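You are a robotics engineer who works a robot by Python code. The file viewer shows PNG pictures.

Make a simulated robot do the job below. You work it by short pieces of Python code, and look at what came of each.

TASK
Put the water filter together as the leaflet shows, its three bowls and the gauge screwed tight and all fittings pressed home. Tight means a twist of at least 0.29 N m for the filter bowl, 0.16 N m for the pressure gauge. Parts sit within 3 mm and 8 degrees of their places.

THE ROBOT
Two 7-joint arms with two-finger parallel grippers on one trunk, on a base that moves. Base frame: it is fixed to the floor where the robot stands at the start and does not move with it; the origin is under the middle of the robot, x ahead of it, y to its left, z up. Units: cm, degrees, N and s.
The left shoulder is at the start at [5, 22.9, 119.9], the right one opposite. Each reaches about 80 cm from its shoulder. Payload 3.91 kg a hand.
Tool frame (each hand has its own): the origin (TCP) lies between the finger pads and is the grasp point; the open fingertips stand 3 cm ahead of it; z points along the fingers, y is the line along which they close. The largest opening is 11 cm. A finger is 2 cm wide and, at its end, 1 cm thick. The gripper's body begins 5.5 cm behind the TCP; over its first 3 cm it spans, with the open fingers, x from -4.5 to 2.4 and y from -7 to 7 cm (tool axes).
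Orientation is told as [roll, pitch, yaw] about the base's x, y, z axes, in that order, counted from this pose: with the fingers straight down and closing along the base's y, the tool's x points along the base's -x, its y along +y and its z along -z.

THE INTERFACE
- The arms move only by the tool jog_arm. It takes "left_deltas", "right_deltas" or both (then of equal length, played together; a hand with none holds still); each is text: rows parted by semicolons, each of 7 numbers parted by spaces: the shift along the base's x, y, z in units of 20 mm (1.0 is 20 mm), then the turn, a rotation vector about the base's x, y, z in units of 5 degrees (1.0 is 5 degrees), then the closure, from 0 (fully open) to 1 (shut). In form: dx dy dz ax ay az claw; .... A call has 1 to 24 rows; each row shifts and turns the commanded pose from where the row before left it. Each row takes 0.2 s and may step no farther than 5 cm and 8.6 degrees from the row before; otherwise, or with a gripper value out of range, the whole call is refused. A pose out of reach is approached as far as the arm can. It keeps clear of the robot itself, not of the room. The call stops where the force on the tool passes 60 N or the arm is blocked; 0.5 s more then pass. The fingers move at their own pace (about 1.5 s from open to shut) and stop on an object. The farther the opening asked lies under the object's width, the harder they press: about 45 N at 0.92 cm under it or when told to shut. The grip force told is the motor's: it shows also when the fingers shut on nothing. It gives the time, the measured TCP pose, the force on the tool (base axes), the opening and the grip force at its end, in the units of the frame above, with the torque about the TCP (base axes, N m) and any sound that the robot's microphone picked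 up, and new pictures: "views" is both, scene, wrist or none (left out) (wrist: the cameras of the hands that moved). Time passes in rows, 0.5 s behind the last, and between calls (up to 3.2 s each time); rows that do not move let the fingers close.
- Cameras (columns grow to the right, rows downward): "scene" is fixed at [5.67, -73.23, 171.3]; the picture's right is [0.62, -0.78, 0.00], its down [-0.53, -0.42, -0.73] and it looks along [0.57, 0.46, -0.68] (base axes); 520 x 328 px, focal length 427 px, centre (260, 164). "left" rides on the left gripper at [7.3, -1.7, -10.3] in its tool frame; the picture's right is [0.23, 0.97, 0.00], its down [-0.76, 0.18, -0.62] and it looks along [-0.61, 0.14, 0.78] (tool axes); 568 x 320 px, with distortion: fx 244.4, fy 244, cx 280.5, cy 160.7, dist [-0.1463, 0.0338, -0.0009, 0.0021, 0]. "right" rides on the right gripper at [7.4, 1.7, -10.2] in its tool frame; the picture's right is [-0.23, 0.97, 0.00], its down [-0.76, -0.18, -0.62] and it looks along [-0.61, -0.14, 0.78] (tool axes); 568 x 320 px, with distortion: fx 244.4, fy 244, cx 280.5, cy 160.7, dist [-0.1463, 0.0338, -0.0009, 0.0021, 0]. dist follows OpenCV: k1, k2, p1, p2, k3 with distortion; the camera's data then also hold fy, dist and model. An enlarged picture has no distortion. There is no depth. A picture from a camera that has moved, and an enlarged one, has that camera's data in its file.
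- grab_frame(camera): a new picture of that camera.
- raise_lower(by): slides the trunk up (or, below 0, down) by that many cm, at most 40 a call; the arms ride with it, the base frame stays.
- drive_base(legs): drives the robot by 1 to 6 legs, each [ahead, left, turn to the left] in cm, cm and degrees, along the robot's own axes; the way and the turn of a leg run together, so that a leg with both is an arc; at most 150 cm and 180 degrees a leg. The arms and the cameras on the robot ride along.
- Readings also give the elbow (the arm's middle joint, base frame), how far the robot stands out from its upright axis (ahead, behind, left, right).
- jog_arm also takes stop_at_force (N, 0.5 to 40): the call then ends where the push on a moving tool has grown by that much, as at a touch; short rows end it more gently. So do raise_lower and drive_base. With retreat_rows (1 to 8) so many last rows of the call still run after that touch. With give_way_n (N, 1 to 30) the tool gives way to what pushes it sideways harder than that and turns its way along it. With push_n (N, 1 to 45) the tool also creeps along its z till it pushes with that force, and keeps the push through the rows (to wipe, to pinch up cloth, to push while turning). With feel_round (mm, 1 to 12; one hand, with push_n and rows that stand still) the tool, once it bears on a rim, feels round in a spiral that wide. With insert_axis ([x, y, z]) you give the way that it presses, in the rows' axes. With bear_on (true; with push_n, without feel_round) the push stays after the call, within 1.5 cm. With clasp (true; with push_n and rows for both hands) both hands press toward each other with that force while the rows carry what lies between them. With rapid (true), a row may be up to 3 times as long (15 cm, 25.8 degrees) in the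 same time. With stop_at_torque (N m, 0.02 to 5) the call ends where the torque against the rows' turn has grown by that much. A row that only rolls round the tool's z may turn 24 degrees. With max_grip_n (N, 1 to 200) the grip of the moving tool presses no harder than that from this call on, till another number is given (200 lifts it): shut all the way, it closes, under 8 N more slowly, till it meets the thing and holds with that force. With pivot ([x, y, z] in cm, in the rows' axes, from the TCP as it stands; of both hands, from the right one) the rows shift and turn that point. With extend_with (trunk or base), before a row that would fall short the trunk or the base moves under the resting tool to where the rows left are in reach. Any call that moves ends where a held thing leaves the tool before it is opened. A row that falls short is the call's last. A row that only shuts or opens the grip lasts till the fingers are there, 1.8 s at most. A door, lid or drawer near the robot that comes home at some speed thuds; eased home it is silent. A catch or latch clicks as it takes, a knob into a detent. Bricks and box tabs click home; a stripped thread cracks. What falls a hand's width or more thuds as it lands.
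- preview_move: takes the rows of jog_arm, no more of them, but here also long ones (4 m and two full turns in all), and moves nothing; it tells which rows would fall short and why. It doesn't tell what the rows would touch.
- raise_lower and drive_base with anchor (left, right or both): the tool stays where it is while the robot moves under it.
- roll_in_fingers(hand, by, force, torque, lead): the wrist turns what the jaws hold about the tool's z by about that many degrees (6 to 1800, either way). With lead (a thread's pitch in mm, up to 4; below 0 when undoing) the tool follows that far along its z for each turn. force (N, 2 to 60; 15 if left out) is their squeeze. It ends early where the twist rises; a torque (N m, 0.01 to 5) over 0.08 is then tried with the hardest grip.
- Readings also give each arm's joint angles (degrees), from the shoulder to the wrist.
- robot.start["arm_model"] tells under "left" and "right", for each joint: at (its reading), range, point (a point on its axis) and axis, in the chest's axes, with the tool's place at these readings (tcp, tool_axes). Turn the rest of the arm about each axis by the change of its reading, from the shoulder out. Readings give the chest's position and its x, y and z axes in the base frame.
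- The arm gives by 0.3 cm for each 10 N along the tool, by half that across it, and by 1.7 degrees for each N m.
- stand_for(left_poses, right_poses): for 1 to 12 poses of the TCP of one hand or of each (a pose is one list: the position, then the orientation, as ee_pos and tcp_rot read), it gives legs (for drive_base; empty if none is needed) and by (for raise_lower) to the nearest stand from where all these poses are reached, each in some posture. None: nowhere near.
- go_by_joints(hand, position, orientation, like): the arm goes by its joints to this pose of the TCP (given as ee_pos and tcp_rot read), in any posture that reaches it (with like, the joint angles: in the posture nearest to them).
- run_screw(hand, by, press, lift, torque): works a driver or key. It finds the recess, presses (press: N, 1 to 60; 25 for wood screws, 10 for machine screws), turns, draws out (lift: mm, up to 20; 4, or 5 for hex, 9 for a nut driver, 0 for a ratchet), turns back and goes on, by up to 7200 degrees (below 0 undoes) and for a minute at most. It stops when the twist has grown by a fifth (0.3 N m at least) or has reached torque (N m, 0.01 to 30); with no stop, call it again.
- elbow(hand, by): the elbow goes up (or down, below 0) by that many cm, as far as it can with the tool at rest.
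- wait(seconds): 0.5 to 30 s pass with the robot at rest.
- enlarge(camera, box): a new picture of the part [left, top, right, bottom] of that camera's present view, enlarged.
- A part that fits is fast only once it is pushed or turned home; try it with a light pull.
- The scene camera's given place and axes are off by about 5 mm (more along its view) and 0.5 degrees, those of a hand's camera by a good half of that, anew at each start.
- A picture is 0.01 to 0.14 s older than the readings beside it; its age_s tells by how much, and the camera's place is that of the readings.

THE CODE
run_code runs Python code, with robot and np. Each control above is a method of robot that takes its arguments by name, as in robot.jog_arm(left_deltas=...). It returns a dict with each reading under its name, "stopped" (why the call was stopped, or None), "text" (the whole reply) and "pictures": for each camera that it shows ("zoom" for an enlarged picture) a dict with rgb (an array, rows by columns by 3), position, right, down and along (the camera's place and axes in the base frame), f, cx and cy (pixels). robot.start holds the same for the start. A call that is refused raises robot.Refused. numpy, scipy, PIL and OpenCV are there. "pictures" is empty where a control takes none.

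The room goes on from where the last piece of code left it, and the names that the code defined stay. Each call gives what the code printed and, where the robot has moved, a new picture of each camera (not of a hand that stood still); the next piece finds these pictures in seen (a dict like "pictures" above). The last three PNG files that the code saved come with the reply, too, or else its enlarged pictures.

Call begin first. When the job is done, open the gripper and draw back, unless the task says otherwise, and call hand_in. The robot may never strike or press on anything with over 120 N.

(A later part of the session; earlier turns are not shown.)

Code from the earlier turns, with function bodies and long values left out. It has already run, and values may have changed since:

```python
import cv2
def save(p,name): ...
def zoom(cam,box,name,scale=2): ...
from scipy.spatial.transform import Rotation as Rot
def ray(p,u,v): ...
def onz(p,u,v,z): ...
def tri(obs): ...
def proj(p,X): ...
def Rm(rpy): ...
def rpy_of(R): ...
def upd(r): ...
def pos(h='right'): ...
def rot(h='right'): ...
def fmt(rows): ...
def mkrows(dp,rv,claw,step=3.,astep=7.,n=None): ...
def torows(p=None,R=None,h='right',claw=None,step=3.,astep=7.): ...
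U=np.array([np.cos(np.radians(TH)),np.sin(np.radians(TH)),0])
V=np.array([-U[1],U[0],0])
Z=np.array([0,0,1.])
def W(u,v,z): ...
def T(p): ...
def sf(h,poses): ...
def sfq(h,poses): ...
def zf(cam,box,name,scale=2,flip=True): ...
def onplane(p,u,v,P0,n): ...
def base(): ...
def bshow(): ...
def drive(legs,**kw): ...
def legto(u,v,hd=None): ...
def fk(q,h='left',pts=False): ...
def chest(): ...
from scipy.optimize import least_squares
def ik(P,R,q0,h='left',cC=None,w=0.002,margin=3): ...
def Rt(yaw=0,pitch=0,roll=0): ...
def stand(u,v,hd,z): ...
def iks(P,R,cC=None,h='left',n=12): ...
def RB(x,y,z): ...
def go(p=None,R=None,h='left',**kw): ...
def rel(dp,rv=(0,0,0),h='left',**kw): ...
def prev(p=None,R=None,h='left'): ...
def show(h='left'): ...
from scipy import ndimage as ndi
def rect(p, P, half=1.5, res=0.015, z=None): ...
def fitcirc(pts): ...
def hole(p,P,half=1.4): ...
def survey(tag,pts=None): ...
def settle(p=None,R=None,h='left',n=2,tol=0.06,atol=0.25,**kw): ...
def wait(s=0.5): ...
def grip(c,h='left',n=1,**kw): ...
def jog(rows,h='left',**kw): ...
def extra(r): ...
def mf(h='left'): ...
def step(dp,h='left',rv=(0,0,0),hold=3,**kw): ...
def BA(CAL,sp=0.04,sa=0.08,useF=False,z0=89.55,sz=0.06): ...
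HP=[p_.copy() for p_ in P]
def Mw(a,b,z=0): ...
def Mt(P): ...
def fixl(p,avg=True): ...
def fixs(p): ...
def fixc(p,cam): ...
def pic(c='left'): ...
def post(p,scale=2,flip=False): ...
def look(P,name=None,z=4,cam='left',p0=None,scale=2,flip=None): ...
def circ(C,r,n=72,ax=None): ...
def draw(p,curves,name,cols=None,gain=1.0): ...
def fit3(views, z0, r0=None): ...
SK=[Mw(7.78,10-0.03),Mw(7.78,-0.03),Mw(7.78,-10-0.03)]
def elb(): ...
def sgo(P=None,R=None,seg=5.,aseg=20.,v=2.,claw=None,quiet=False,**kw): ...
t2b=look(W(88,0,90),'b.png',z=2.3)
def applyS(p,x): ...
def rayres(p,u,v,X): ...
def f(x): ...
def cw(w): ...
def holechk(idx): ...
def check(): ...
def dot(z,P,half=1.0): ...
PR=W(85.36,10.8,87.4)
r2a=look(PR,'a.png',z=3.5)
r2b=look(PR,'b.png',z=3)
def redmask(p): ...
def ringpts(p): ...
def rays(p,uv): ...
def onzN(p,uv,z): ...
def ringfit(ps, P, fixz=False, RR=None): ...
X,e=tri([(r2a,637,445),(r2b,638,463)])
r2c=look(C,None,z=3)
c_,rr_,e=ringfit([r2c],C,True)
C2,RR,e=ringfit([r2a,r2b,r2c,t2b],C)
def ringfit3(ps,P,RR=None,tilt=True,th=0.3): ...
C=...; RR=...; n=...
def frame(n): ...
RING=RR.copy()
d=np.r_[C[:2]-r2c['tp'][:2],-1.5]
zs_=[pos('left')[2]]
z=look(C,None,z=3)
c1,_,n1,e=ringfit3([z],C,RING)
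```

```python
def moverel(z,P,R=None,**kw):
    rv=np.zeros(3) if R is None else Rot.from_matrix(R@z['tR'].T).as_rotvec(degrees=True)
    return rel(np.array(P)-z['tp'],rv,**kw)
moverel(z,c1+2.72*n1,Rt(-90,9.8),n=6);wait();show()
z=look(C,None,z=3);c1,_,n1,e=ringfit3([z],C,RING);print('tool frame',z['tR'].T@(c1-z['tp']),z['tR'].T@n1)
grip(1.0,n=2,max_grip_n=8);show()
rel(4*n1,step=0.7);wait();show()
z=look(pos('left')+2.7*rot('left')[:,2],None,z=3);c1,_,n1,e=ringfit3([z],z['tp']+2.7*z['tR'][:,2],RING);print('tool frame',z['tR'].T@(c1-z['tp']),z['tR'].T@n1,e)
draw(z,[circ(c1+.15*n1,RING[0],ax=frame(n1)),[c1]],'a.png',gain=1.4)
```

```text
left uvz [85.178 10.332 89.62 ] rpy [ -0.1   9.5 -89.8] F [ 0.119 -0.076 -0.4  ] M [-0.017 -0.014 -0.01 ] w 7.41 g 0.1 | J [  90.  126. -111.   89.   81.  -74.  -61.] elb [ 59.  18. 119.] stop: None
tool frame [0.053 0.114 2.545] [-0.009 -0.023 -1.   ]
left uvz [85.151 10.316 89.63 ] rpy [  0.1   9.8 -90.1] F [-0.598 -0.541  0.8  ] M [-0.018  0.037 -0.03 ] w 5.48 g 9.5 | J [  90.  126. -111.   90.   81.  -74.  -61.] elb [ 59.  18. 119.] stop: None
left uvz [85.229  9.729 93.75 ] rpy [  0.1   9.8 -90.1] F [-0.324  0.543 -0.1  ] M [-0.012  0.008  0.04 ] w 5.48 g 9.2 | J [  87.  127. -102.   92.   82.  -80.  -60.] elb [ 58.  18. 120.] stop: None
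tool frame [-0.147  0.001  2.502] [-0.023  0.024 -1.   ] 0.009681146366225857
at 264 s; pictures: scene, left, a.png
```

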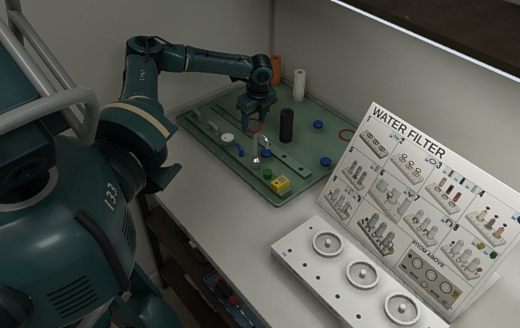

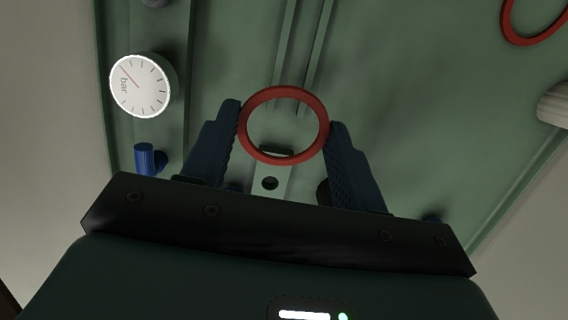

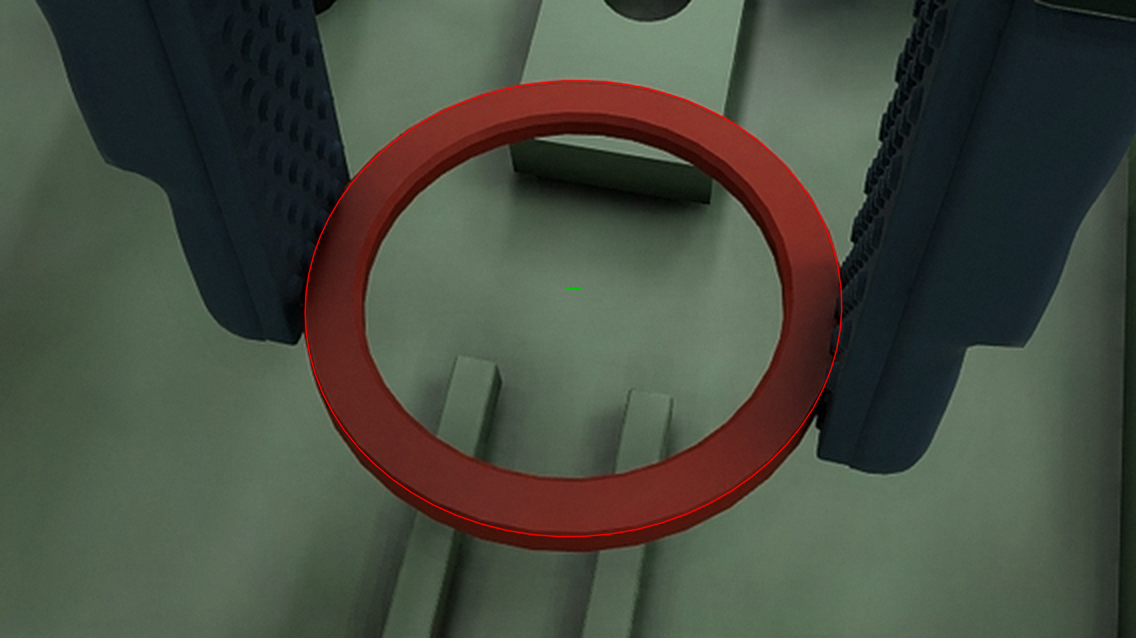

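```python
def inhand_ring(z):
    c1,_,n1,e=ringfit3([z],z['tp']+2.6*z['tR'][:,2],RING);return z['tR'].T@(c1-z['tp']),z['tR'].T@n1,e
RH=z['tR'].T@(c1-z['tp'])
sgo(W(85,9,107),Rt(-90));sgo(W(84,-10,107),Rt(-30));sgo(W(72,-25,106),Rt(0));sgo(SK[2]+[0,0,10],Rt(0));sgo(SK[2]+[0,0,5.6],Rt(0));wait()
off=holechk([3,4,5,6])
S=SK[2]+off
z=look(S+[0,0,1.5],None,z=2.5);print(inhand_ring(z),T(z['tp']-S))
def sockcurves(S): return [circ(S+[0,0,1.25],3.52),circ(S+[0,0,1.12],2.92),circ(S+[0,0,1.8],.5),circ(S,.69)]
draw(z,sockcurves(S),'a.png')
zs=look(S+[0,0,1.5],None,z=6,cam='scene');draw(zs,sockcurves(SK[2]),'b.png',gain=1.3)
```

```text
left uvz [ 84.876   9.006 106.84 ] rpy [ -0.4   0.1 -90.1] F [0.098 0.021 1.   ] M [ 0.002 -0.01   0.03 ] w 5.48 g 9.2 | J [ 84. 131. -79.  91.  94. -97. -67.] elb [ 57.  19. 122.] stop: None
left uvz [ 84.158 -10.083 106.95 ] rpy [  0.4  -0.4 -30.1] F [ 0.586  0.129 -0.2  ] M [ 0.014 -0.017  0.   ] w 5.48 g 9.0 | J [ 78. 112. -71. 103.  96. -97.  25.] elb [ 65.  13. 122.] stop: None
left uvz [ 71.779 -25.03  105.98 ] rpy [-0.3  0.2  0.3] F [ 0.598  0.541 -0.6  ] M [-0.012  0.008  0.   ] w 5.48 g 9.2 | J [ 74.  92. -64. 122.  97. -98.  93.] elb [ 71.   5. 120.] stop: None
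left uvz [ 71.723 -55.278  99.38 ] rpy [0.1 0.1 0.1] F [-0.314  0.033 -0.2  ] M [ 0.029  0.006 -0.03 ] w 5.48 g 9.6 | J [ 80.  33. -73.  62.  77. -96.  89.] elb [ 69. -25. 116.] stop: None
left uvz [ 71.415 -54.946  95.3  ] rpy [0.1 0.2 0.1] F [-0.357  0.229 -0.3  ] M [ 0.038 -0.033  0.01 ] w 5.48 g 8.7 | J [ 76.  34. -75.  62.  77. -91.  90.] elb [ 69. -25. 114.] stop: None
3 [0.127 0.091 0.   ] 0.528
4 [0.126 0.066 0.   ] 0.527
(array([-0.152,  0.003,  2.51 ]), array([-0.019,  0.021, -1.   ]), np.float64(0.007569500899060166)) [-0.276  0.076  5.756]
at 285 s; pictures: scene, left, a.png, b.png
```

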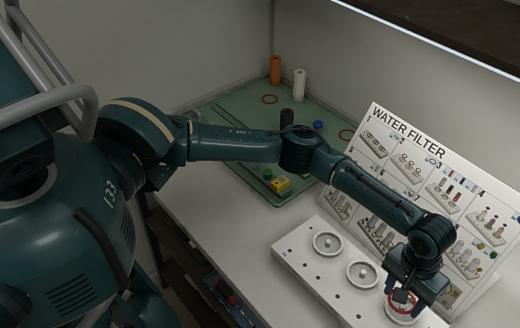

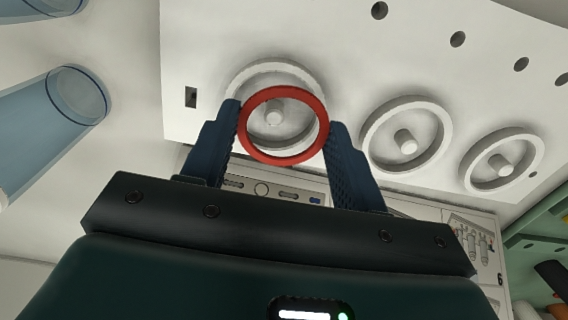

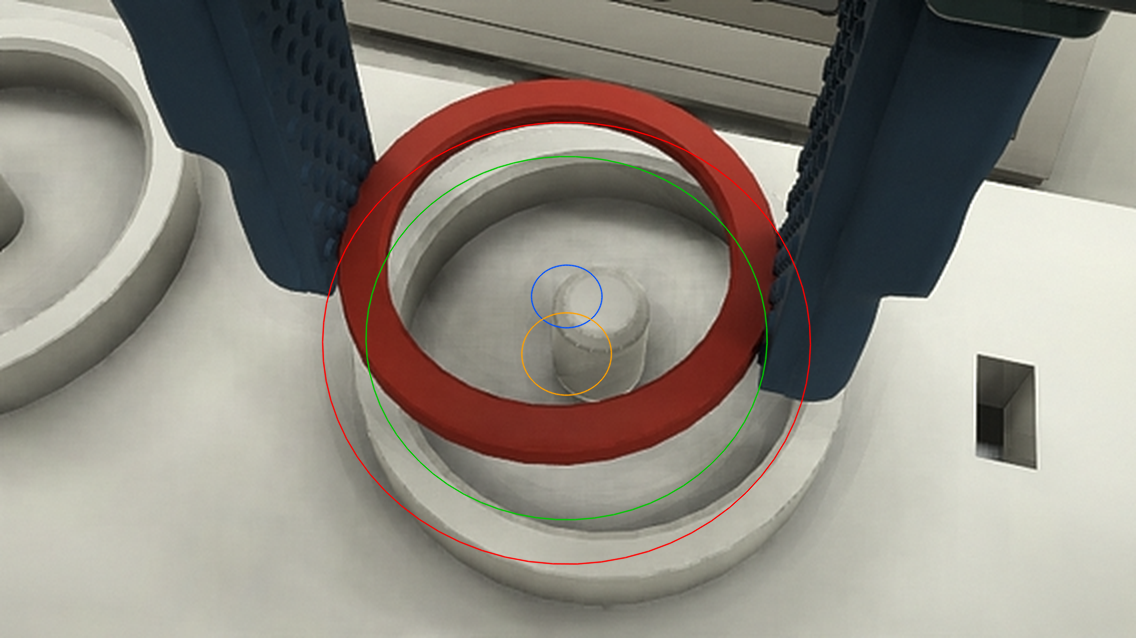

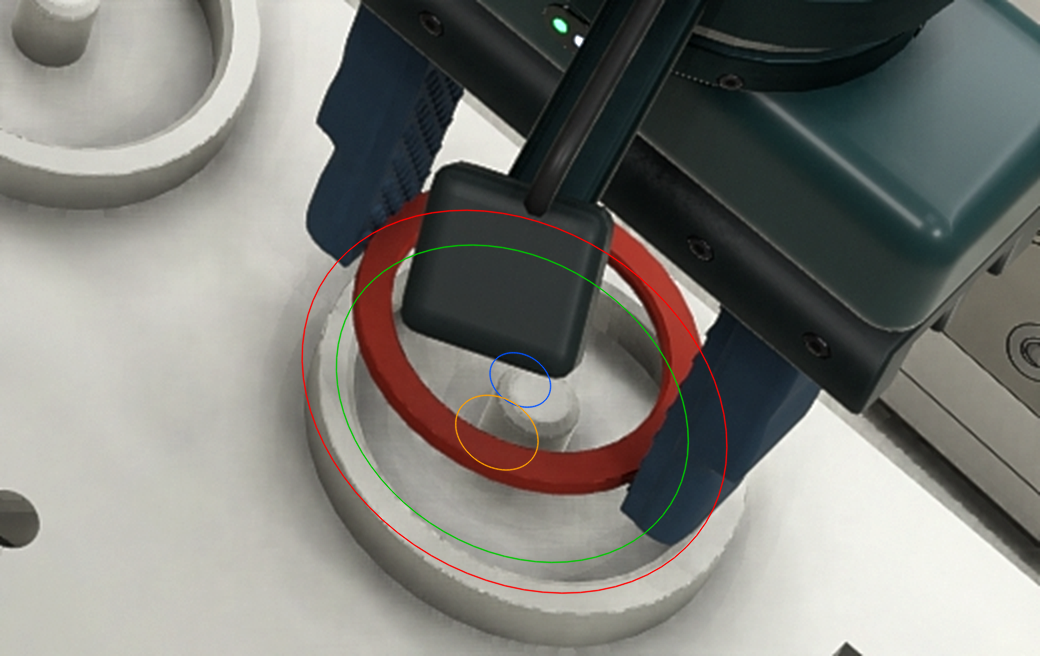

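```python
print('spigot',Mt(onz(z,602,302,89.52+1.82)-off),'scene',Mt(onz(zs,540,403,89.52+1.82)))
for uv in [(978,354),(1035,365),(1038,469),(976,457)]: print('slot',Mt(onz(z,*uv,89.52)-off))
SK=[Mw(7.75,10.5),Mw(7.75,0),Mw(7.75,-10.5)]
S=SK[2]+off
RH=np.array([-0.15,0,2.5])
moverel(z,S+[0,0,1.25+3.0+0.5]-np.r_[(z['tR']@RH)[:2],0],Rt(0),n=3);wait();show()
off=holechk([3,4,5,6]);S=SK[2]+off
z=look(S+[0,0,1.5],None,z=2.5);rc=z['tp']+z['tR']@RH;print('ring-socket',T(rc-S))
draw(z,sockcurves(S),'a.png')
zs=look(S+[0,0,1.5],None,z=6,cam='scene');draw(zs,sockcurves(SK[2])+[circ(rc-off+[0,0,.15],2.84)],'b.png',gain=1.3)
```

```text
spigot [  7.781 -10.547   1.82 ] scene [  7.673 -10.525   1.82 ]
slot [  9.207 -16.218   0.   ]
slot [  9.219 -17.071   0.   ]
slot [  7.555 -17.084   0.   ]
slot [  7.533 -16.208   0.   ]
left uvz [ 71.501 -55.573  94.15 ] rpy [-0.3 -0.3 -0.3] F [-1.018  0.903 -0.7  ] M [-0.01  -0.002  0.   ] w 5.48 g 9.1 | J [ 76.  32. -76.  60.  76. -89.  88.] elb [ 69. -26. 114.] stop: None
3 [0.177 0.083 0.   ] 0.527
4 [0.175 0.072 0.   ] 0.526
ring-socket [-0.033 -0.041  2.118]
at 286 s; pictures: scene, left, a.png, b.png
```

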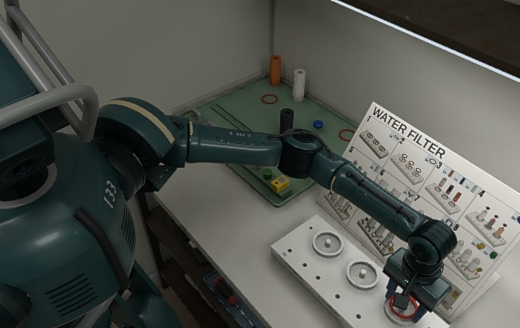

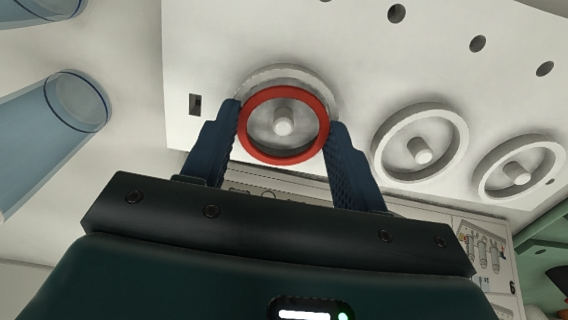

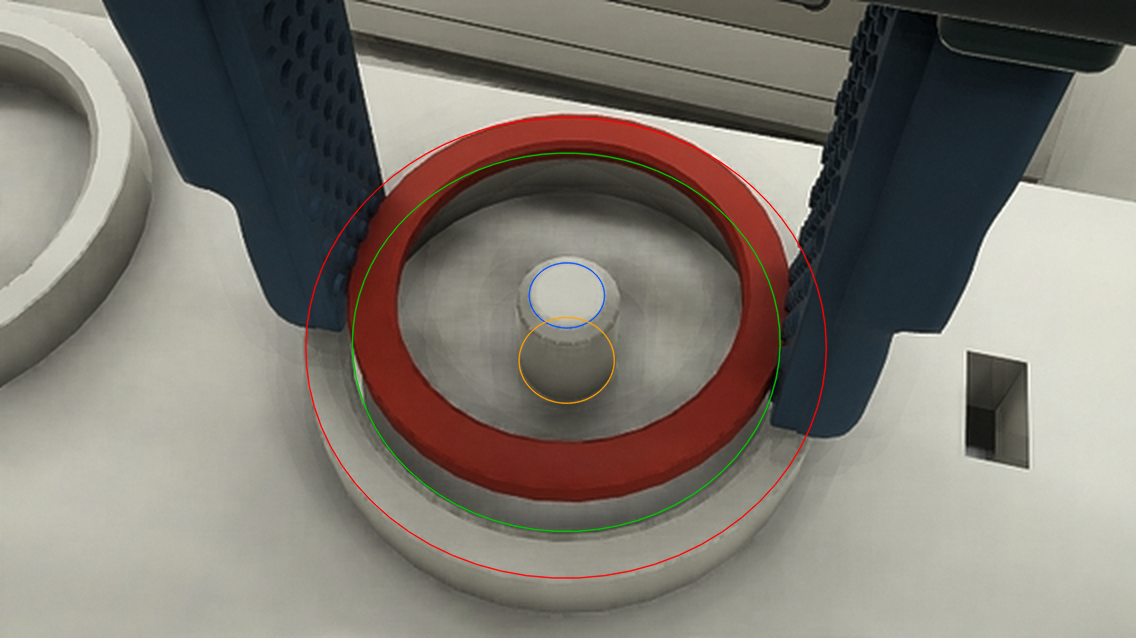

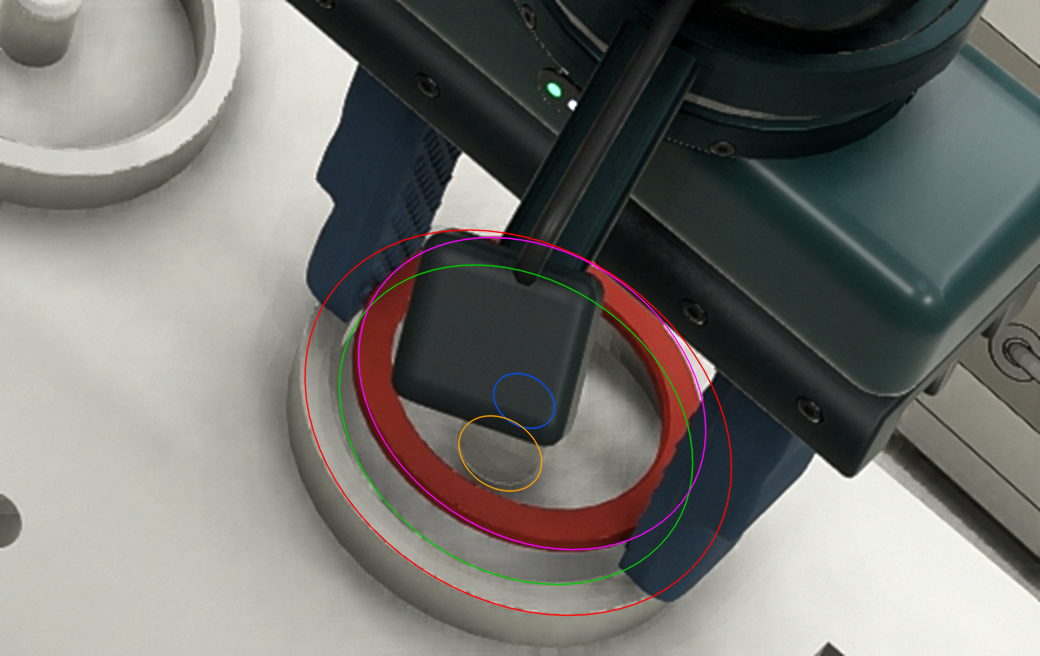

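```python
r=rel(W(0.02,0.02,-1.0),n=12,stop_at_force=2);show()
z=look(S+[0,0,1.5],None,z=2.5);rc=z['tp']+z['tR']@RH;print('ring-socket',T(rc-S))
grip(cw(6.6),n=3);show()
rel([0,0,3]);wait()
z=look(S+[0,0,.5],None,z=2.5);draw(z,[circ(S+[0,0,.4],2.27)],'a.png')
```

```text
>> stopped in row 6 (left hand): the force on the tool changed by as much as was asked; the commanded pose now lies on the row's line, as far along as the tool got
STOPPED: stopped in row 6 (left hand): the force on the tool changed by as much as was asked; the commanded pose now lies on the row's line, as far along as the tool got
left uvz [ 71.582 -55.708  93.79 ] rpy [-0.3 -0.3 -0.3] F [ 0.066  0.629 -0.6  ] M [-0.027 -0.016 -0.01 ] w 5.48 g 9.1 | J [ 75.  32. -76.  60.  76. -89.  88.] elb [ 69. -26. 114.] stop: stopped in row 6 (left hand): the force on the tool changed by as much as was asked; the commanded pose now lies on the row's line, as far along as the tool got
ring-socket [ 0.012 -0.096  1.817]
left uvz [ 71.58  -55.699  93.79 ] rpy [-0.3 -0.3 -0.3] F [ 0.205 -0.467  0.   ] M [-0.017 -0.014  0.01 ] w 6.6 g 0.0 | J [ 75.  32. -76.  60.  76. -89.  88.] elb [ 69. -26. 114.] stop: None
at 290 s; pictures: scene, left, a.png
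```

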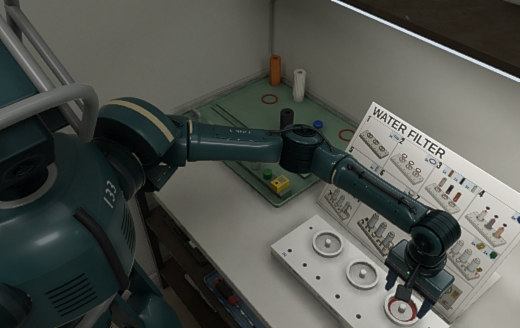

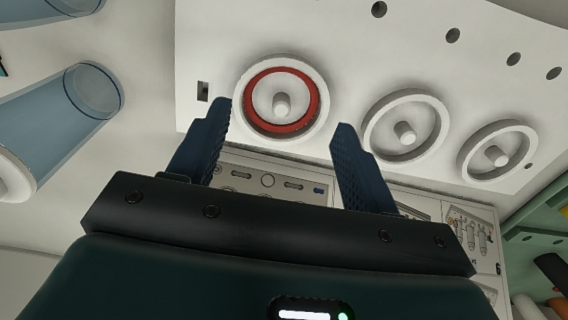

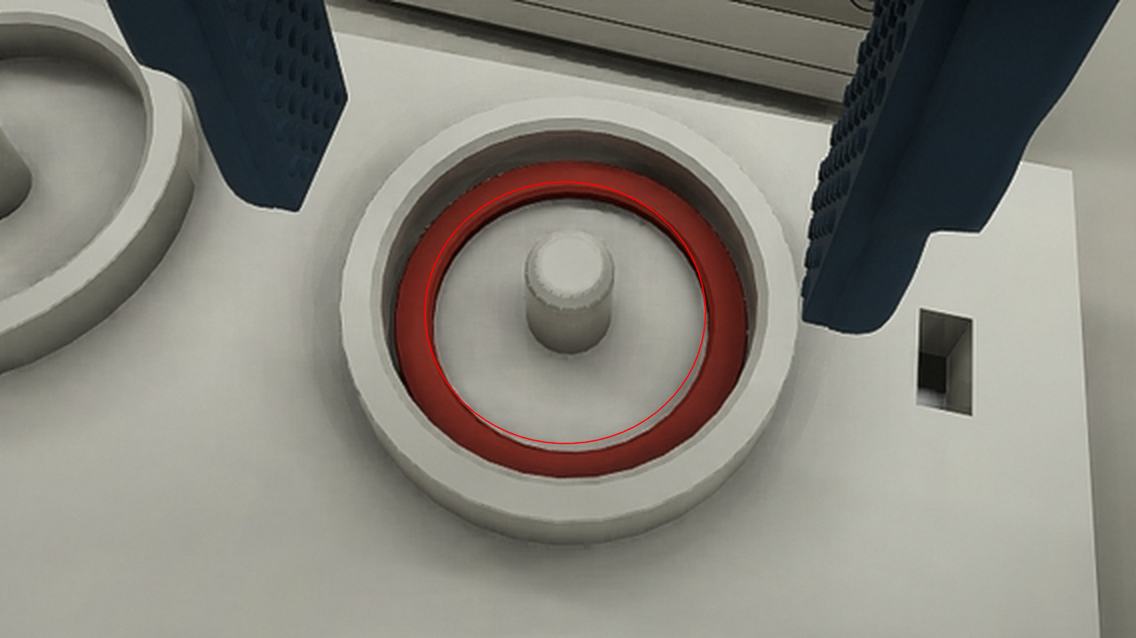

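```python
c1,_,n1,e=ringfit3([z],S+[0,0,.2],RING);print('seated',T(c1-S),T(n1),e)
sgo(W(71,-52,104));sgo(W(76,-32,109))
drive([legto(21.8,3)]);show()
sgo(W(88,-8,107));sgo(W(102,-2,104));sgo(W(102.2,22.3,102),Rt(0))
sgo(W(102.2,22.3,92.5),Rt(0),claw=cw(7.6));wait()
z=look(W(102.2,22.3,86.5),None,z=3);c1,_,n1,e=ringfit3([z],W(102.2,22.3,86.5),RING);print(T(c1),T(n1),e,'rel',T(c1-z['tp']))
draw(z,[circ(c1+.15*n1,RING[0],ax=frame(n1)),[c1]],'a.png',gain=1.4)
```

```text
seated [-0.076 -0.11   0.191] [-0.003  0.     1.   ] 0.010141465026413332
left uvz [ 71.036 -52.245 104.03 ] rpy [-0.4 -0.3 -0.3] F [-0.477  0.305  0.   ] M [0.01  0.002 0.   ] w 6.6 g 0.0 | J [  82.   39.  -71.   73.   80. -102.   94.] elb [ 71. -23. 118.] stop: None
left uvz [ 76.059 -31.922 109.05 ] rpy [-0.4 -0.3 -0.3] F [-0.522 -0.422 -0.1  ] M [-0.02  -0.004  0.   ] w 6.6 g 0.0 | J [  78.   77.  -62.  104.   91. -106.   89.] elb [ 74.  -3. 120.] stop: None
base [ 22.73  -2.52 -74.8 ] uv [22.741  2.42 ] hd -62.4 chest [ 22.693   2.686 120.46 ] out [46.5, 29.5, 59.0, 58.4] trunk [-42.4, 7.9]
left uvz [ 78.076 -13.991 109.03 ] rpy [-0.2 -0.2 -0.2] F [-0.086  0.391 -0.2  ] M [ 0.005  0.022 -0.01 ] w 6.6 g 0.0 | J [  78.   77.  -63.  104.   91. -106.   89.] elb [ 75.  15. 120.] stop: None
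left uvz [ 88.005  -7.835 106.94 ] rpy [-0.3 -0.1 -0.2] F [0.684 0.15  0.2  ] M [-0.022  0.005 -0.01 ] w 6.6 g 0.0 | J [  74.   84.  -62.   90.   88. -101.   67.] elb [ 75.  19. 120.] stop: None
left uvz [101.812  -2.035 103.88 ] rpy [-0.3 -0.1 -0.3] F [0.098 0.021 0.2  ] M [-0.012  0.008 -0.01 ] w 6.6 g 0.1 | J [ 76.  73. -61.  46.  76. -98.  34.] elb [ 76.  13. 119.] stop: None
left uvz [102.403  22.146 102.03 ] rpy [-0.2 -0.2 -0.2] F [ 0.932 -0.512 -0.6  ] M [-0.028  0.035 -0.01 ] w 6.6 g 0.0 | J [ 61.  96. -68.  41.  97. -88.   8.] elb [ 72.  24. 122.] stop: None
left uvz [101.995  22.282  92.67 ] rpy [0.1 0.2 0.5] F [0.803 0.074 0.1  ] M [-0.006  0.029 -0.01 ] w 7.58 g 0.0 | J [ 53.  92. -84.  38. 117. -72.   4.] elb [ 73.  23. 120.] stop: None
[102.305  22.376  86.616] [ 0.003 -0.001  1.   ] 0.010181666818202206 rel [ 0.309  0.156 -6.005]
at 312 s; pictures: scene, right, left, a.png
```

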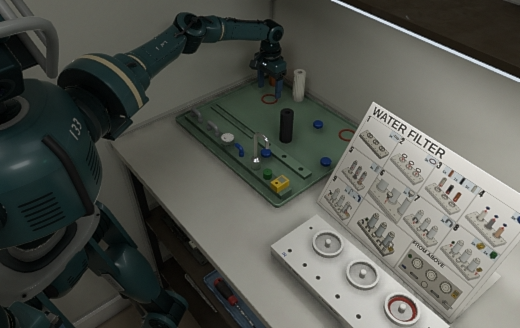

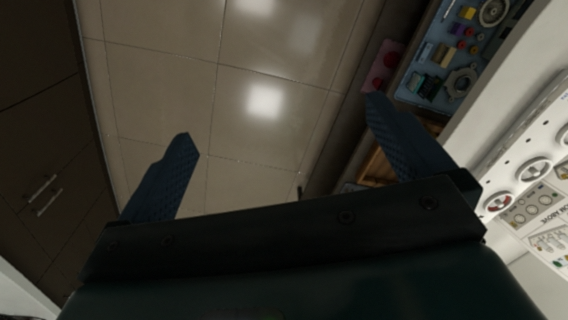

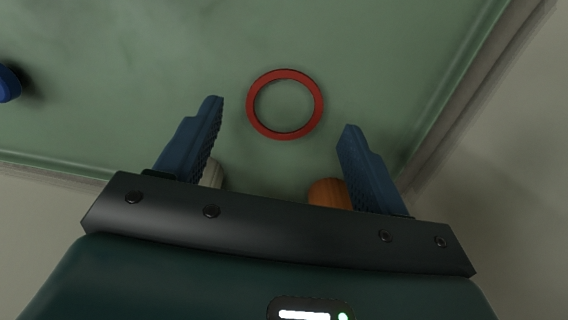

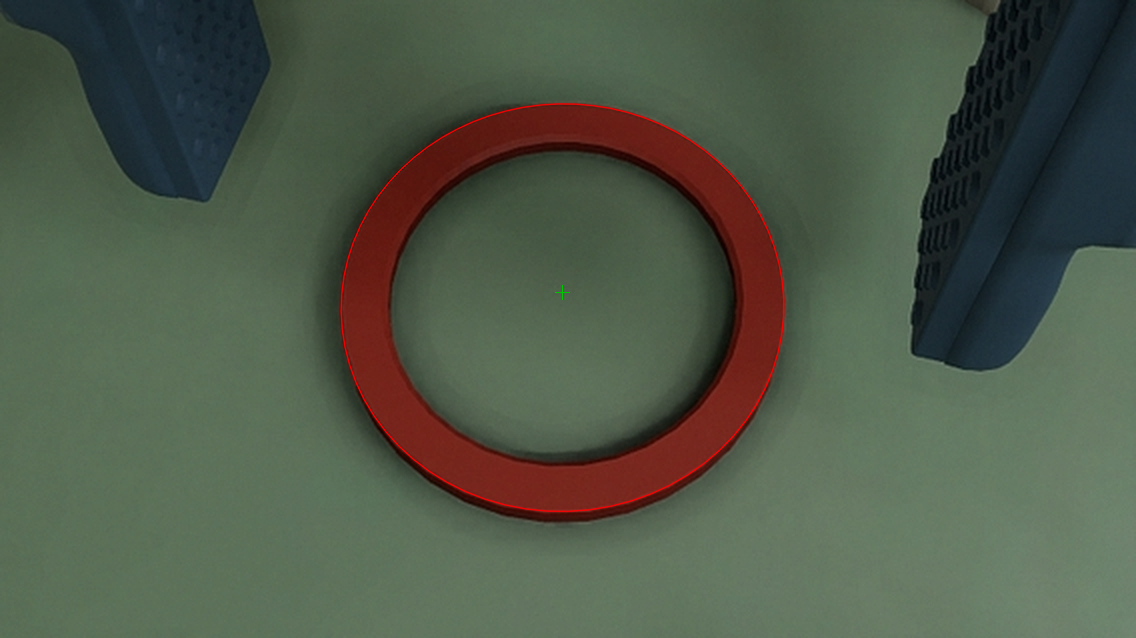

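```python
moverel(z,c1+[0,0,3.5],Rt(0),step=0.8,stop_at_force=4);show()
r=rel([0,0,-1.3],n=20,stop_at_force=2);show()
z=look(c1,None,z=3);c1,_,n1,e=ringfit3([z],c1,RING);print('tool frame',z['tR'].T@(c1-z['tp']),z['tR'].T@n1)
zs=look(c1,'b.png',z=6,cam='scene')
```

```text
left uvz [102.462  22.579  89.92 ] rpy [ 0.1  0.3 -0.2] F [ 0.748 -0.143  0.2  ] M [-0.001 -0.041  0.   ] w 7.58 g 0.2 | J [ 49.  87. -87.  31. 123. -70.  -0.] elb [ 74.  21. 118.] stop: None
  >> stopped in row 12 (left hand): the force on the tool changed by as much as was asked; the commanded pose now lies on the row's line, as far along as the tool got
STOPPED: stopped in row 12 (left hand): the force on the tool changed by as much as was asked; the commanded pose now lies on the row's line, as far along as the tool got
left uvz [102.479  22.501  89.48 ] rpy [ 0.1  0.3 -0.2] F [0.5  0.52 0.3 ] M [-0.012  0.008  0.02 ] w 7.58 g 0.1 | J [ 48.  86. -87.  29. 124. -70.  -1.] elb [ 74.  20. 118.] stop: stopped in row 12 (left hand): the force on the tool changed by as much as was asked; the commanded pose now lies on the row's line, as far along as the tool got
tool frame [ 0.067 -0.097  2.85 ] [ 0.005 -0.004 -1.   ]
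at 317 s; pictures: scene, left, b.png
```

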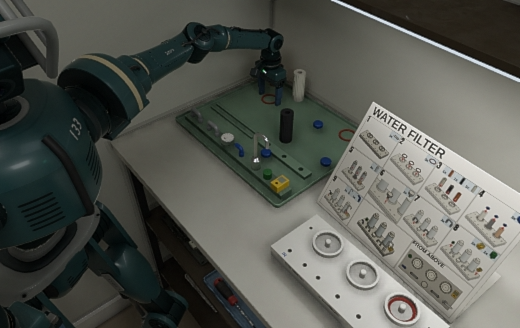

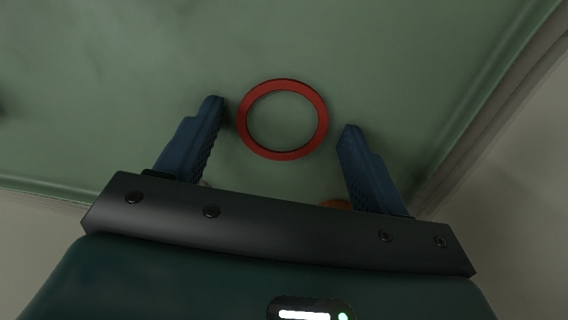

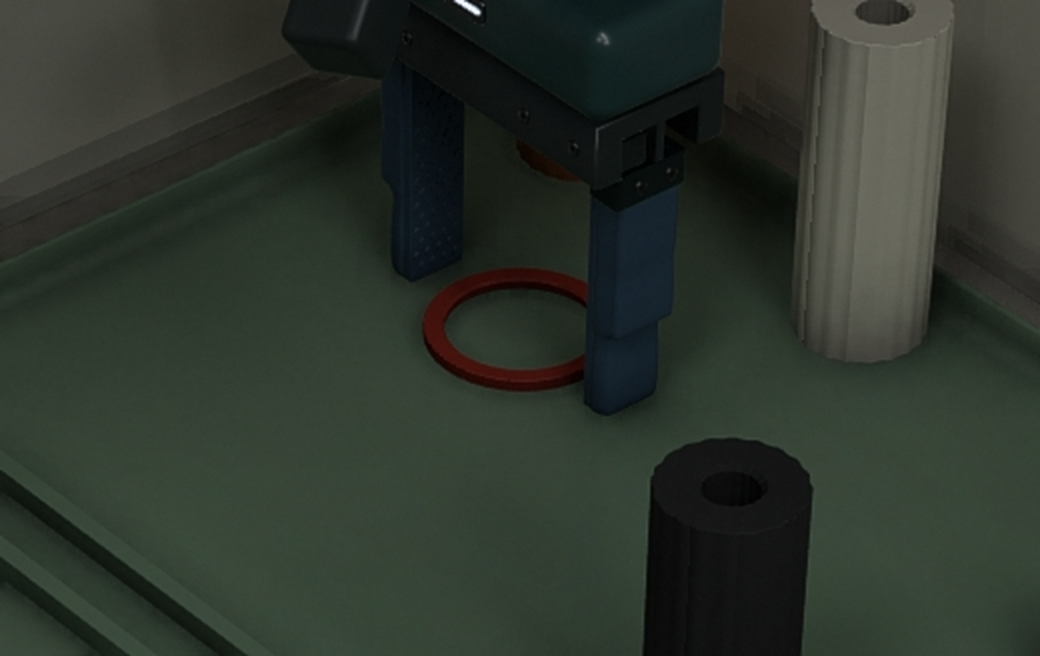

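```python
step(W(-0.05,-0.08,-0.06));print(mf())
grip(1.0,n=2,max_grip_n=8);show()
rel([0,0,2],step=0.4);wait();show()
z=look(pos('left')+2.7*rot('left')[:,2],'a.png',z=3);print(inhand_ring(z))
```

```text
[-0.066  0.16  -0.43 ]
left uvz [102.38   22.346  89.47 ] rpy [ 0.1  0.3 -0.2] F [ 0.381  0.596 -0.6  ] M [-0.008 -0.012 -0.01 ] w 5.58 g 8.0 | J [ 48.  87. -87.  31. 124. -69.  -0.] elb [ 74.  20. 118.] stop: None
left uvz [102.372  22.334  91.32 ] rpy [ 0.1  0.2 -0.2] F [-0.109 -0.434 -0.3  ] M [ 0.024 -0.015  0.01 ] w 5.58 g 7.9 | J [ 51.  89. -85.  33. 119. -72.   1.] elb [ 74.  21. 119.] stop: None
(array([-0.045, -0.006,  2.853]), array([ 0.006,  0.   , -1.   ]), np.float64(0.008845576183450277))
at 322 s; pictures: scene, left, a.png
```

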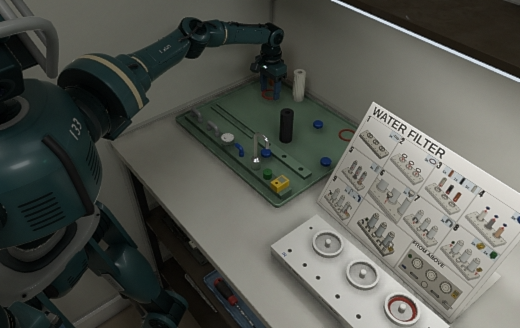

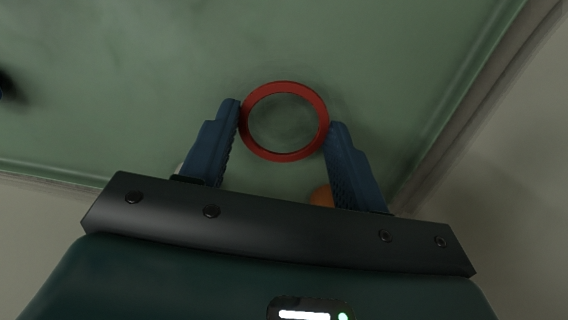

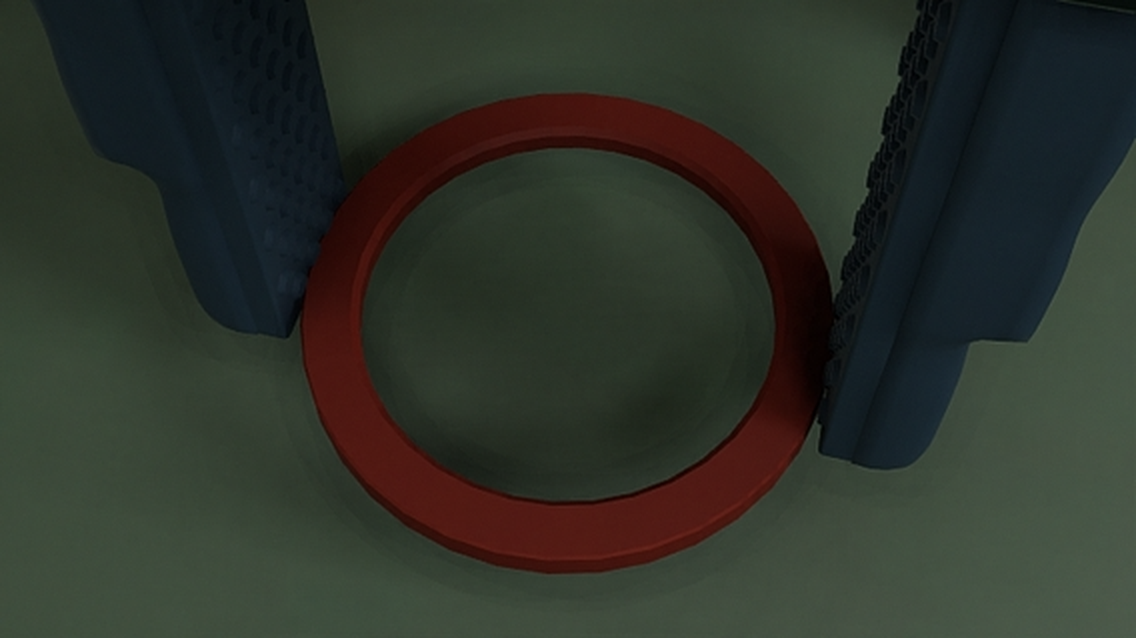

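```python
RH=inhand_ring(z)[0]
FREE=set(range(8))
def localize(idx=None,verbose=True):
    # returns function that corrects pictures taken at this same pose
    p0=pic();O=[]
    for i in (sorted(FREE) if idx is None else idx):
        P=HP[i];d=(P-p0['position'])@p0['along']
        if d<3: continue
        x=(P-p0['position'])@p0['right']/d;y=(P-p0['position'])@p0['down']/d
        if abs(x)>1.05 or abs(y)>0.72: continue
        u,v=proj(p0,P)[0]
        if not(12<u<556 and 8<v<215): continue
        zz=look(P,None,z=5,p0=p0,scale=1,flip=False);h_=hole(zz,P)
        rt=0.42 if i==7 else 0.52
        if h_ is None or h_[2]>0.012 or abs(h_[1]-rt)>0.025 or np.linalg.norm(h_[0]-P)>0.7: continue
        O.append((i,ray(zz,*proj(zz,h_[0])[0])))
    c0=p0['position']
    def f(x):
        Rr=Rot.from_rotvec(x[3:],degrees=True).as_matrix()
        return np.r_[np.ravel([np.cross(Rr@d,HP[i]-(o+x[:3])) for i,(o,d) in O])/0.012,x[:3]/0.15,x[3:]/0.12]
    s=least_squares(f,np.zeros(6));x=s.x;Rr=Rot.from_rotvec(x[3:],degrees=True).as_matrix()
    if verbose: print('loc',[i for i,_ in O],T(x[:3]),x[3:],'cost',round(2*s.cost,1))
    def cor(p):
        p=dict(p);c=p['position'].copy();p['position']=c+x[:3]
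        for k in('right','down','along'):p[k]=Rr@p[k]
        p['tp']=p['position']+Rr@(p['tp']-c);p['tR']=Rr@p['tR'];return p
    return cor,cor(p0),len(O)
sgo(W(102,22.3,103));sgo(W(102,-2,104));sgo(W(86,-12,107));sgo(W(72,-25,106));sgo(SK[0]+[0,0,10],Rt(0));sgo(SK[0]+[0,0,5.6],Rt(0));wait()
S=SK[0]
cor,p0,n=localize()
moverel(p0,S+[0,0,4.7]-np.r_[(p0['tR']@RH)[:2],0],Rt(0),n=3);wait()
cor,p0,n=localize()
z=cor(look(S+[0,0,1.5],None,z=2.5));print(inhand_ring(z));rc=z['tp']+z['tR']@RH;print('ring-socket',T(rc-S))
draw(z,sockcurves(S),'a.png')
zs=look(S+[0,0,1.5],None,z=6,cam='scene');draw(zs,sockcurves(S)+[circ(rc+[0,0,.15],2.84)],'b.png',gain=1.3)
```

```text
left uvz [101.733  22.541 102.93 ] rpy [ 0.1  0.3 -0.2] F [ 0.422 -0.522 -0.1  ] M [-0.022  0.005  0.01 ] w 5.58 g 8.2 | J [ 58.  98. -65.  43.  98. -88.   8.] elb [ 72.  25. 123.] stop: None
left uvz [102.176  -2.201 103.95 ] rpy [ 0.1  0.3 -0.2] F [ 0.639 -0.576  0.4  ] M [0.02  0.004 0.   ] w 5.58 g 8.4 | J [  73.   70.  -51.   43.   69. -101.   31.] elb [ 76.  11. 118.] stop: None
left uvz [ 86.132 -12.168 107.06 ] rpy [ 0.   0.  -0.2] F [ 0.01 -0.51  1.  ] M [-0.031  0.003  0.   ] w 5.58 g 8.7 | J [  67.   76.  -51.   89.   84. -106.   73.] elb [ 75.  15. 118.] stop: None
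left uvz [ 72.04  -24.492 106.17 ] rpy [ 0.1  0.  -0.2] F [-0.748  0.143  0.2  ] M [-0.009  0.039  0.02 ] w 5.58 g 8.2 | J [  76.   56.  -63.   98.   84. -106.  101.] elb [ 76.   4. 117.] stop: None
left uvz [ 71.68  -34.871  99.52 ] rpy [ 0.2  0.1 -0.2] F [ 0.141 -0.174 -0.3  ] M [0.01  0.002 0.02 ] w 5.58 g 7.9 | J [ 76.  38. -68.  74.  75. -99.  95.] elb [ 73.  -6. 114.] stop: None
left uvz [ 71.561 -34.795  94.82 ] rpy [-0.2 -0.3  0.4] F [ 0.098  0.021 -0.4  ] M [ 0.049  0.011 -0.02 ] w 5.58 g 8.3 | J [ 71.  38. -69.  74.  72. -94.  95.] elb [ 72.  -5. 112.] stop: None
loc [0, 7] [ 0.001  0.017 -0.035] [ 0.    -0.002  0.014] cost 0.1
loc [0, 7] [ 0.068 -0.017 -0.035] [-0.007  0.005 -0.035] cost 0.4
(array([-0.047, -0.002,  2.868]), array([ 0.003, -0.   , -1.   ]), np.float64(0.007491670208230827))
ring-socket [0.05  0.058 1.886]
at 345 s; pictures: scene, left, a.png, b.png
```

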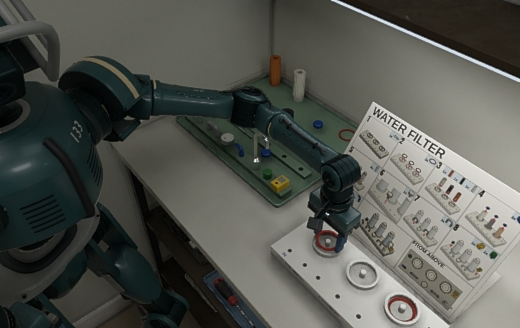

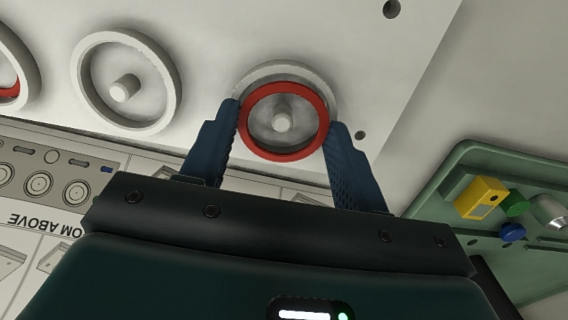

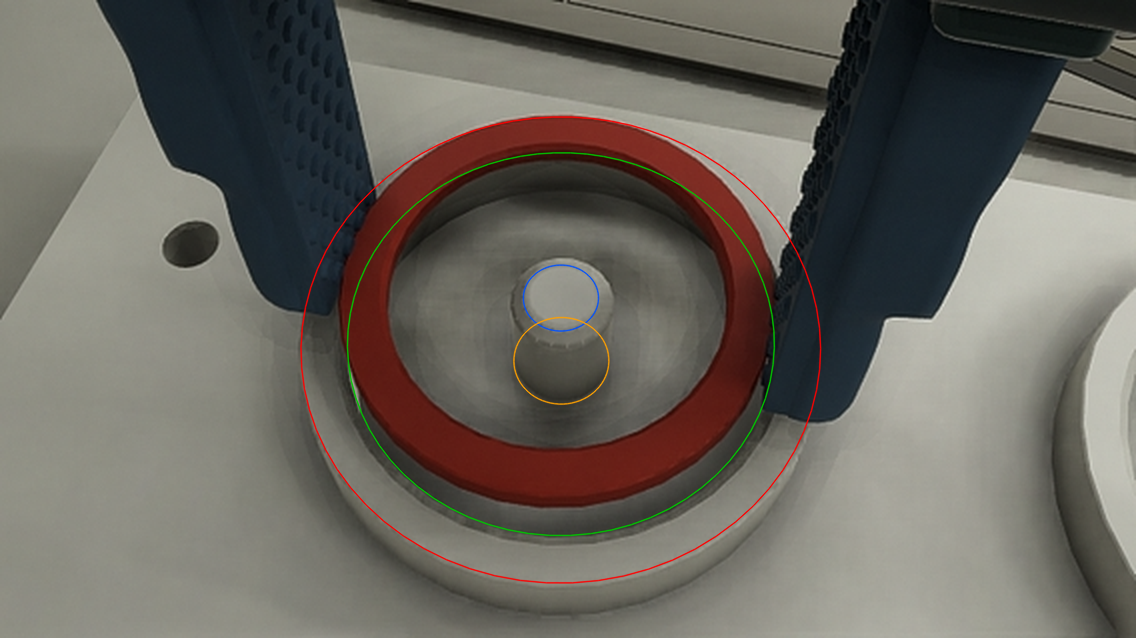

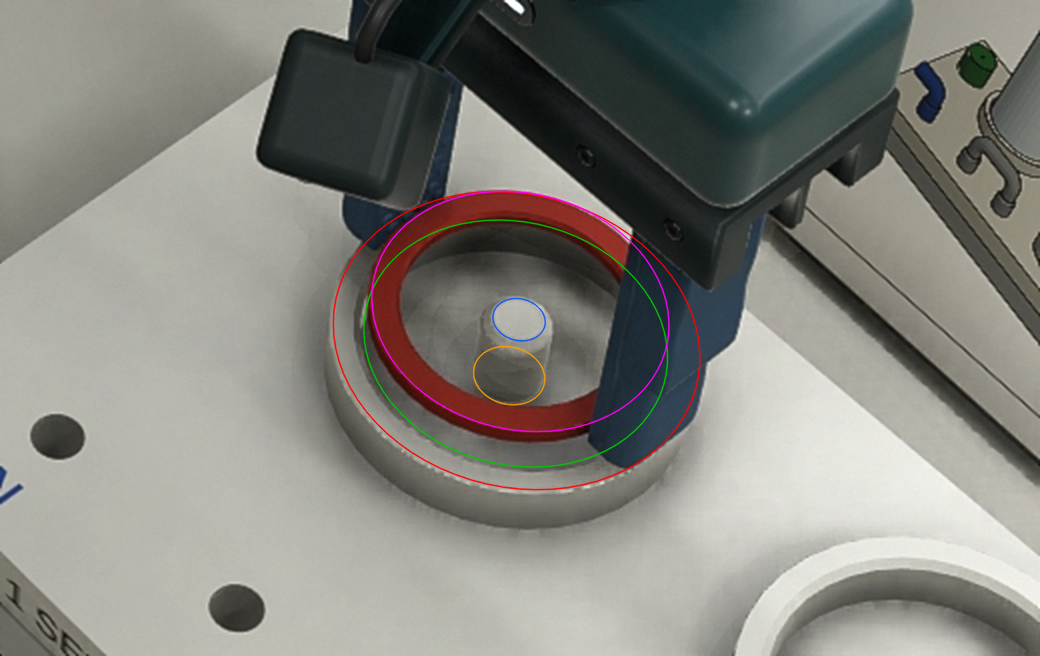

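```python
r=rel(W(-0.05,-0.06,-1.0),n=12,stop_at_force=2);show()
grip(cw(6.6),n=3)
rel([0,0,3]);wait()
cor,p0,n=localize()
z=cor(look(S+[0,0,.5],'a.png',z=2.5));c1,_,n1,e=ringfit3([z],S+[0,0,.2],RING);print('seated',T(c1-S),T(n1),e)
sgo(W(72,-33,106));sgo(W(78,-16,109))
drive([legto(22.2,-10)]);drive([[0,0,-14]]);show()
```

```text
>> stopped in row 11 (left hand): the force on the tool changed by as much as was asked; the commanded pose now lies on the row's line, as far along as the tool got
STOPPED: stopped in row 11 (left hand): the force on the tool changed by as much as was asked; the commanded pose now lies on the row's line, as far along as the tool got
left uvz [ 71.615 -34.435  93.79 ] rpy [0.1 0.1 0. ] F [0.674 0.66  1.   ] M [0.005 0.022 0.02 ] w 5.58 g 7.8 | J [ 70.  38. -69.  74.  72. -94.  94.] elb [ 72.  -4. 111.] stop: stopped in row 11 (left hand): the force on the tool changed by as much as was asked; the commanded pose now lies on the row's line, as far along as the tool got
loc [] [0. 0. 0.] [0. 0. 0.] cost 0.0
seated [0.007 0.118 0.15 ] [-0.008 -0.007  1.   ] 0.009681208671558306
left uvz [ 71.977 -33.239 106.03 ] rpy [0.1 0.1 0. ] F [ 0.084 -1.313 -0.5  ] M [0.019 0.055 0.   ] w 6.54 g 0.0 | J [  83.   41.  -68.   77.   81. -106.   96.] elb [ 73.  -4. 117.] stop: None
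left uvz [ 78.133 -15.883 109.08 ] rpy [0.1 0.1 0. ] F [-0.422  0.522  0.1  ] M [ 0.031 -0.003  0.   ] w 6.54 g 0.1 | J [  77.   72.  -60.  101.   90. -108.   90.] elb [ 76.  13. 119.] stop: None
base [ 19.55 -14.15 -74.7 ] uv [22.132 -9.622] hd -62.300000000000004 chest [ 22.089  -9.938 119.9  ] out [48.2, 29.5, 58.4, 58.4] trunk [-41.9, 8.4]
base [ 19.3 -14.2 -88.6] uv [21.899 -9.724] hd -76.19999999999999 chest [ 22.122  -9.901 119.91 ] out [48.2, 29.5, 58.4, 58.4] trunk [-41.9, 8.4]
left uvz [ 71.709 -40.916 108.92 ] rpy [  0.2   0.  -13.9] F [ 0.826  0.898 -0.6  ] M [-0.002  0.01  -0.03 ] w 6.54 g 0.1 | J [  77.   72.  -60.  101.   90. -108.   90.] elb [ 76. -13. 118.] stop: None
at 359 s; pictures: scene, right, left, a.png
```

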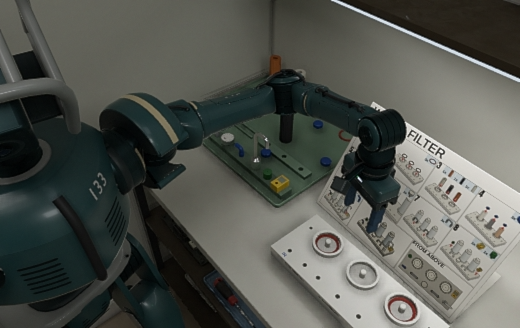

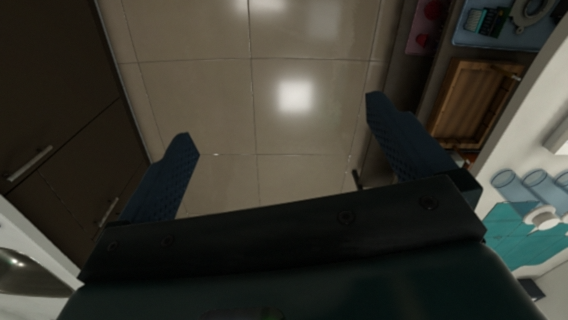

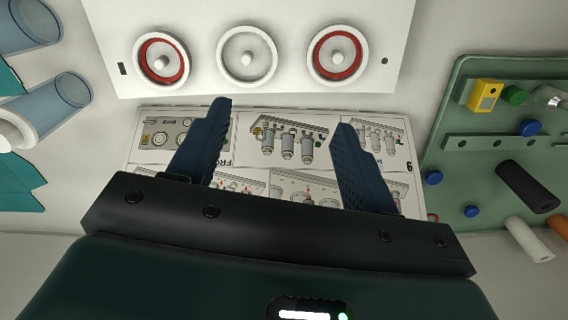

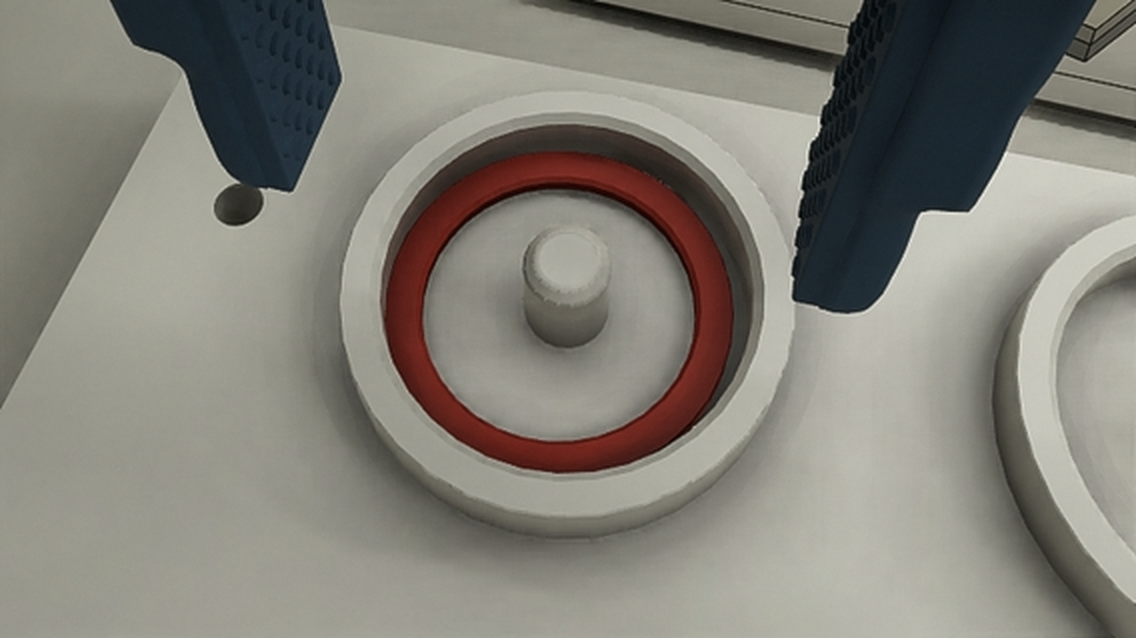

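```python
sgo(W(80,-16,108),Rt(0));sgo(W(97,-8,104),Rt(0))
R3=W(108.35,-8.0,86.55)
for pt in (-6,-8,-10):
    Rr=Rt(0,pt);prev(R3-Rr@np.array([0.4,0,2.75]),Rr)
```

```text
left uvz [ 79.739 -15.97  108.08 ] rpy [-0.2 -0.1 -0.1] F [-0.219 -0.867  0.1  ] M [ 0.015  0.024 -0.03 ] w 6.54 g 0.0 | J [ 74. 124. -68. 116. 102. -94.  71.] elb [ 68.  11. 125.] stop: None
left uvz [ 97.003  -8.15  103.79 ] rpy [ 0.2 -0.1 -0.1] F [-0.436 -0.813 -0.7  ] M [ 0.043 -0.011  0.   ] w 6.54 g 0.1 | J [ 74. 114. -79.  73.  97. -89.  36.] elb [ 72.   8. 123.] stop: None
left hand would fall short: row 4 (row 4: the arm is stretched; short by 1.6 cm and 0.0 degrees; the last pose is in reach with the trunk moved by -10.0 cm; with extend_with the robot looks for a place from which the rows are in reach)
left hand would fall short: row 4 (row 4: the arm is stretched; short by 0.6 cm and 0.0 degrees; the last pose is in reach with the trunk moved by -5.0 cm; with extend_with the robot looks for a place from which the rows are in reach)
every row is in reach
at 369 s; pictures: scene, left
```

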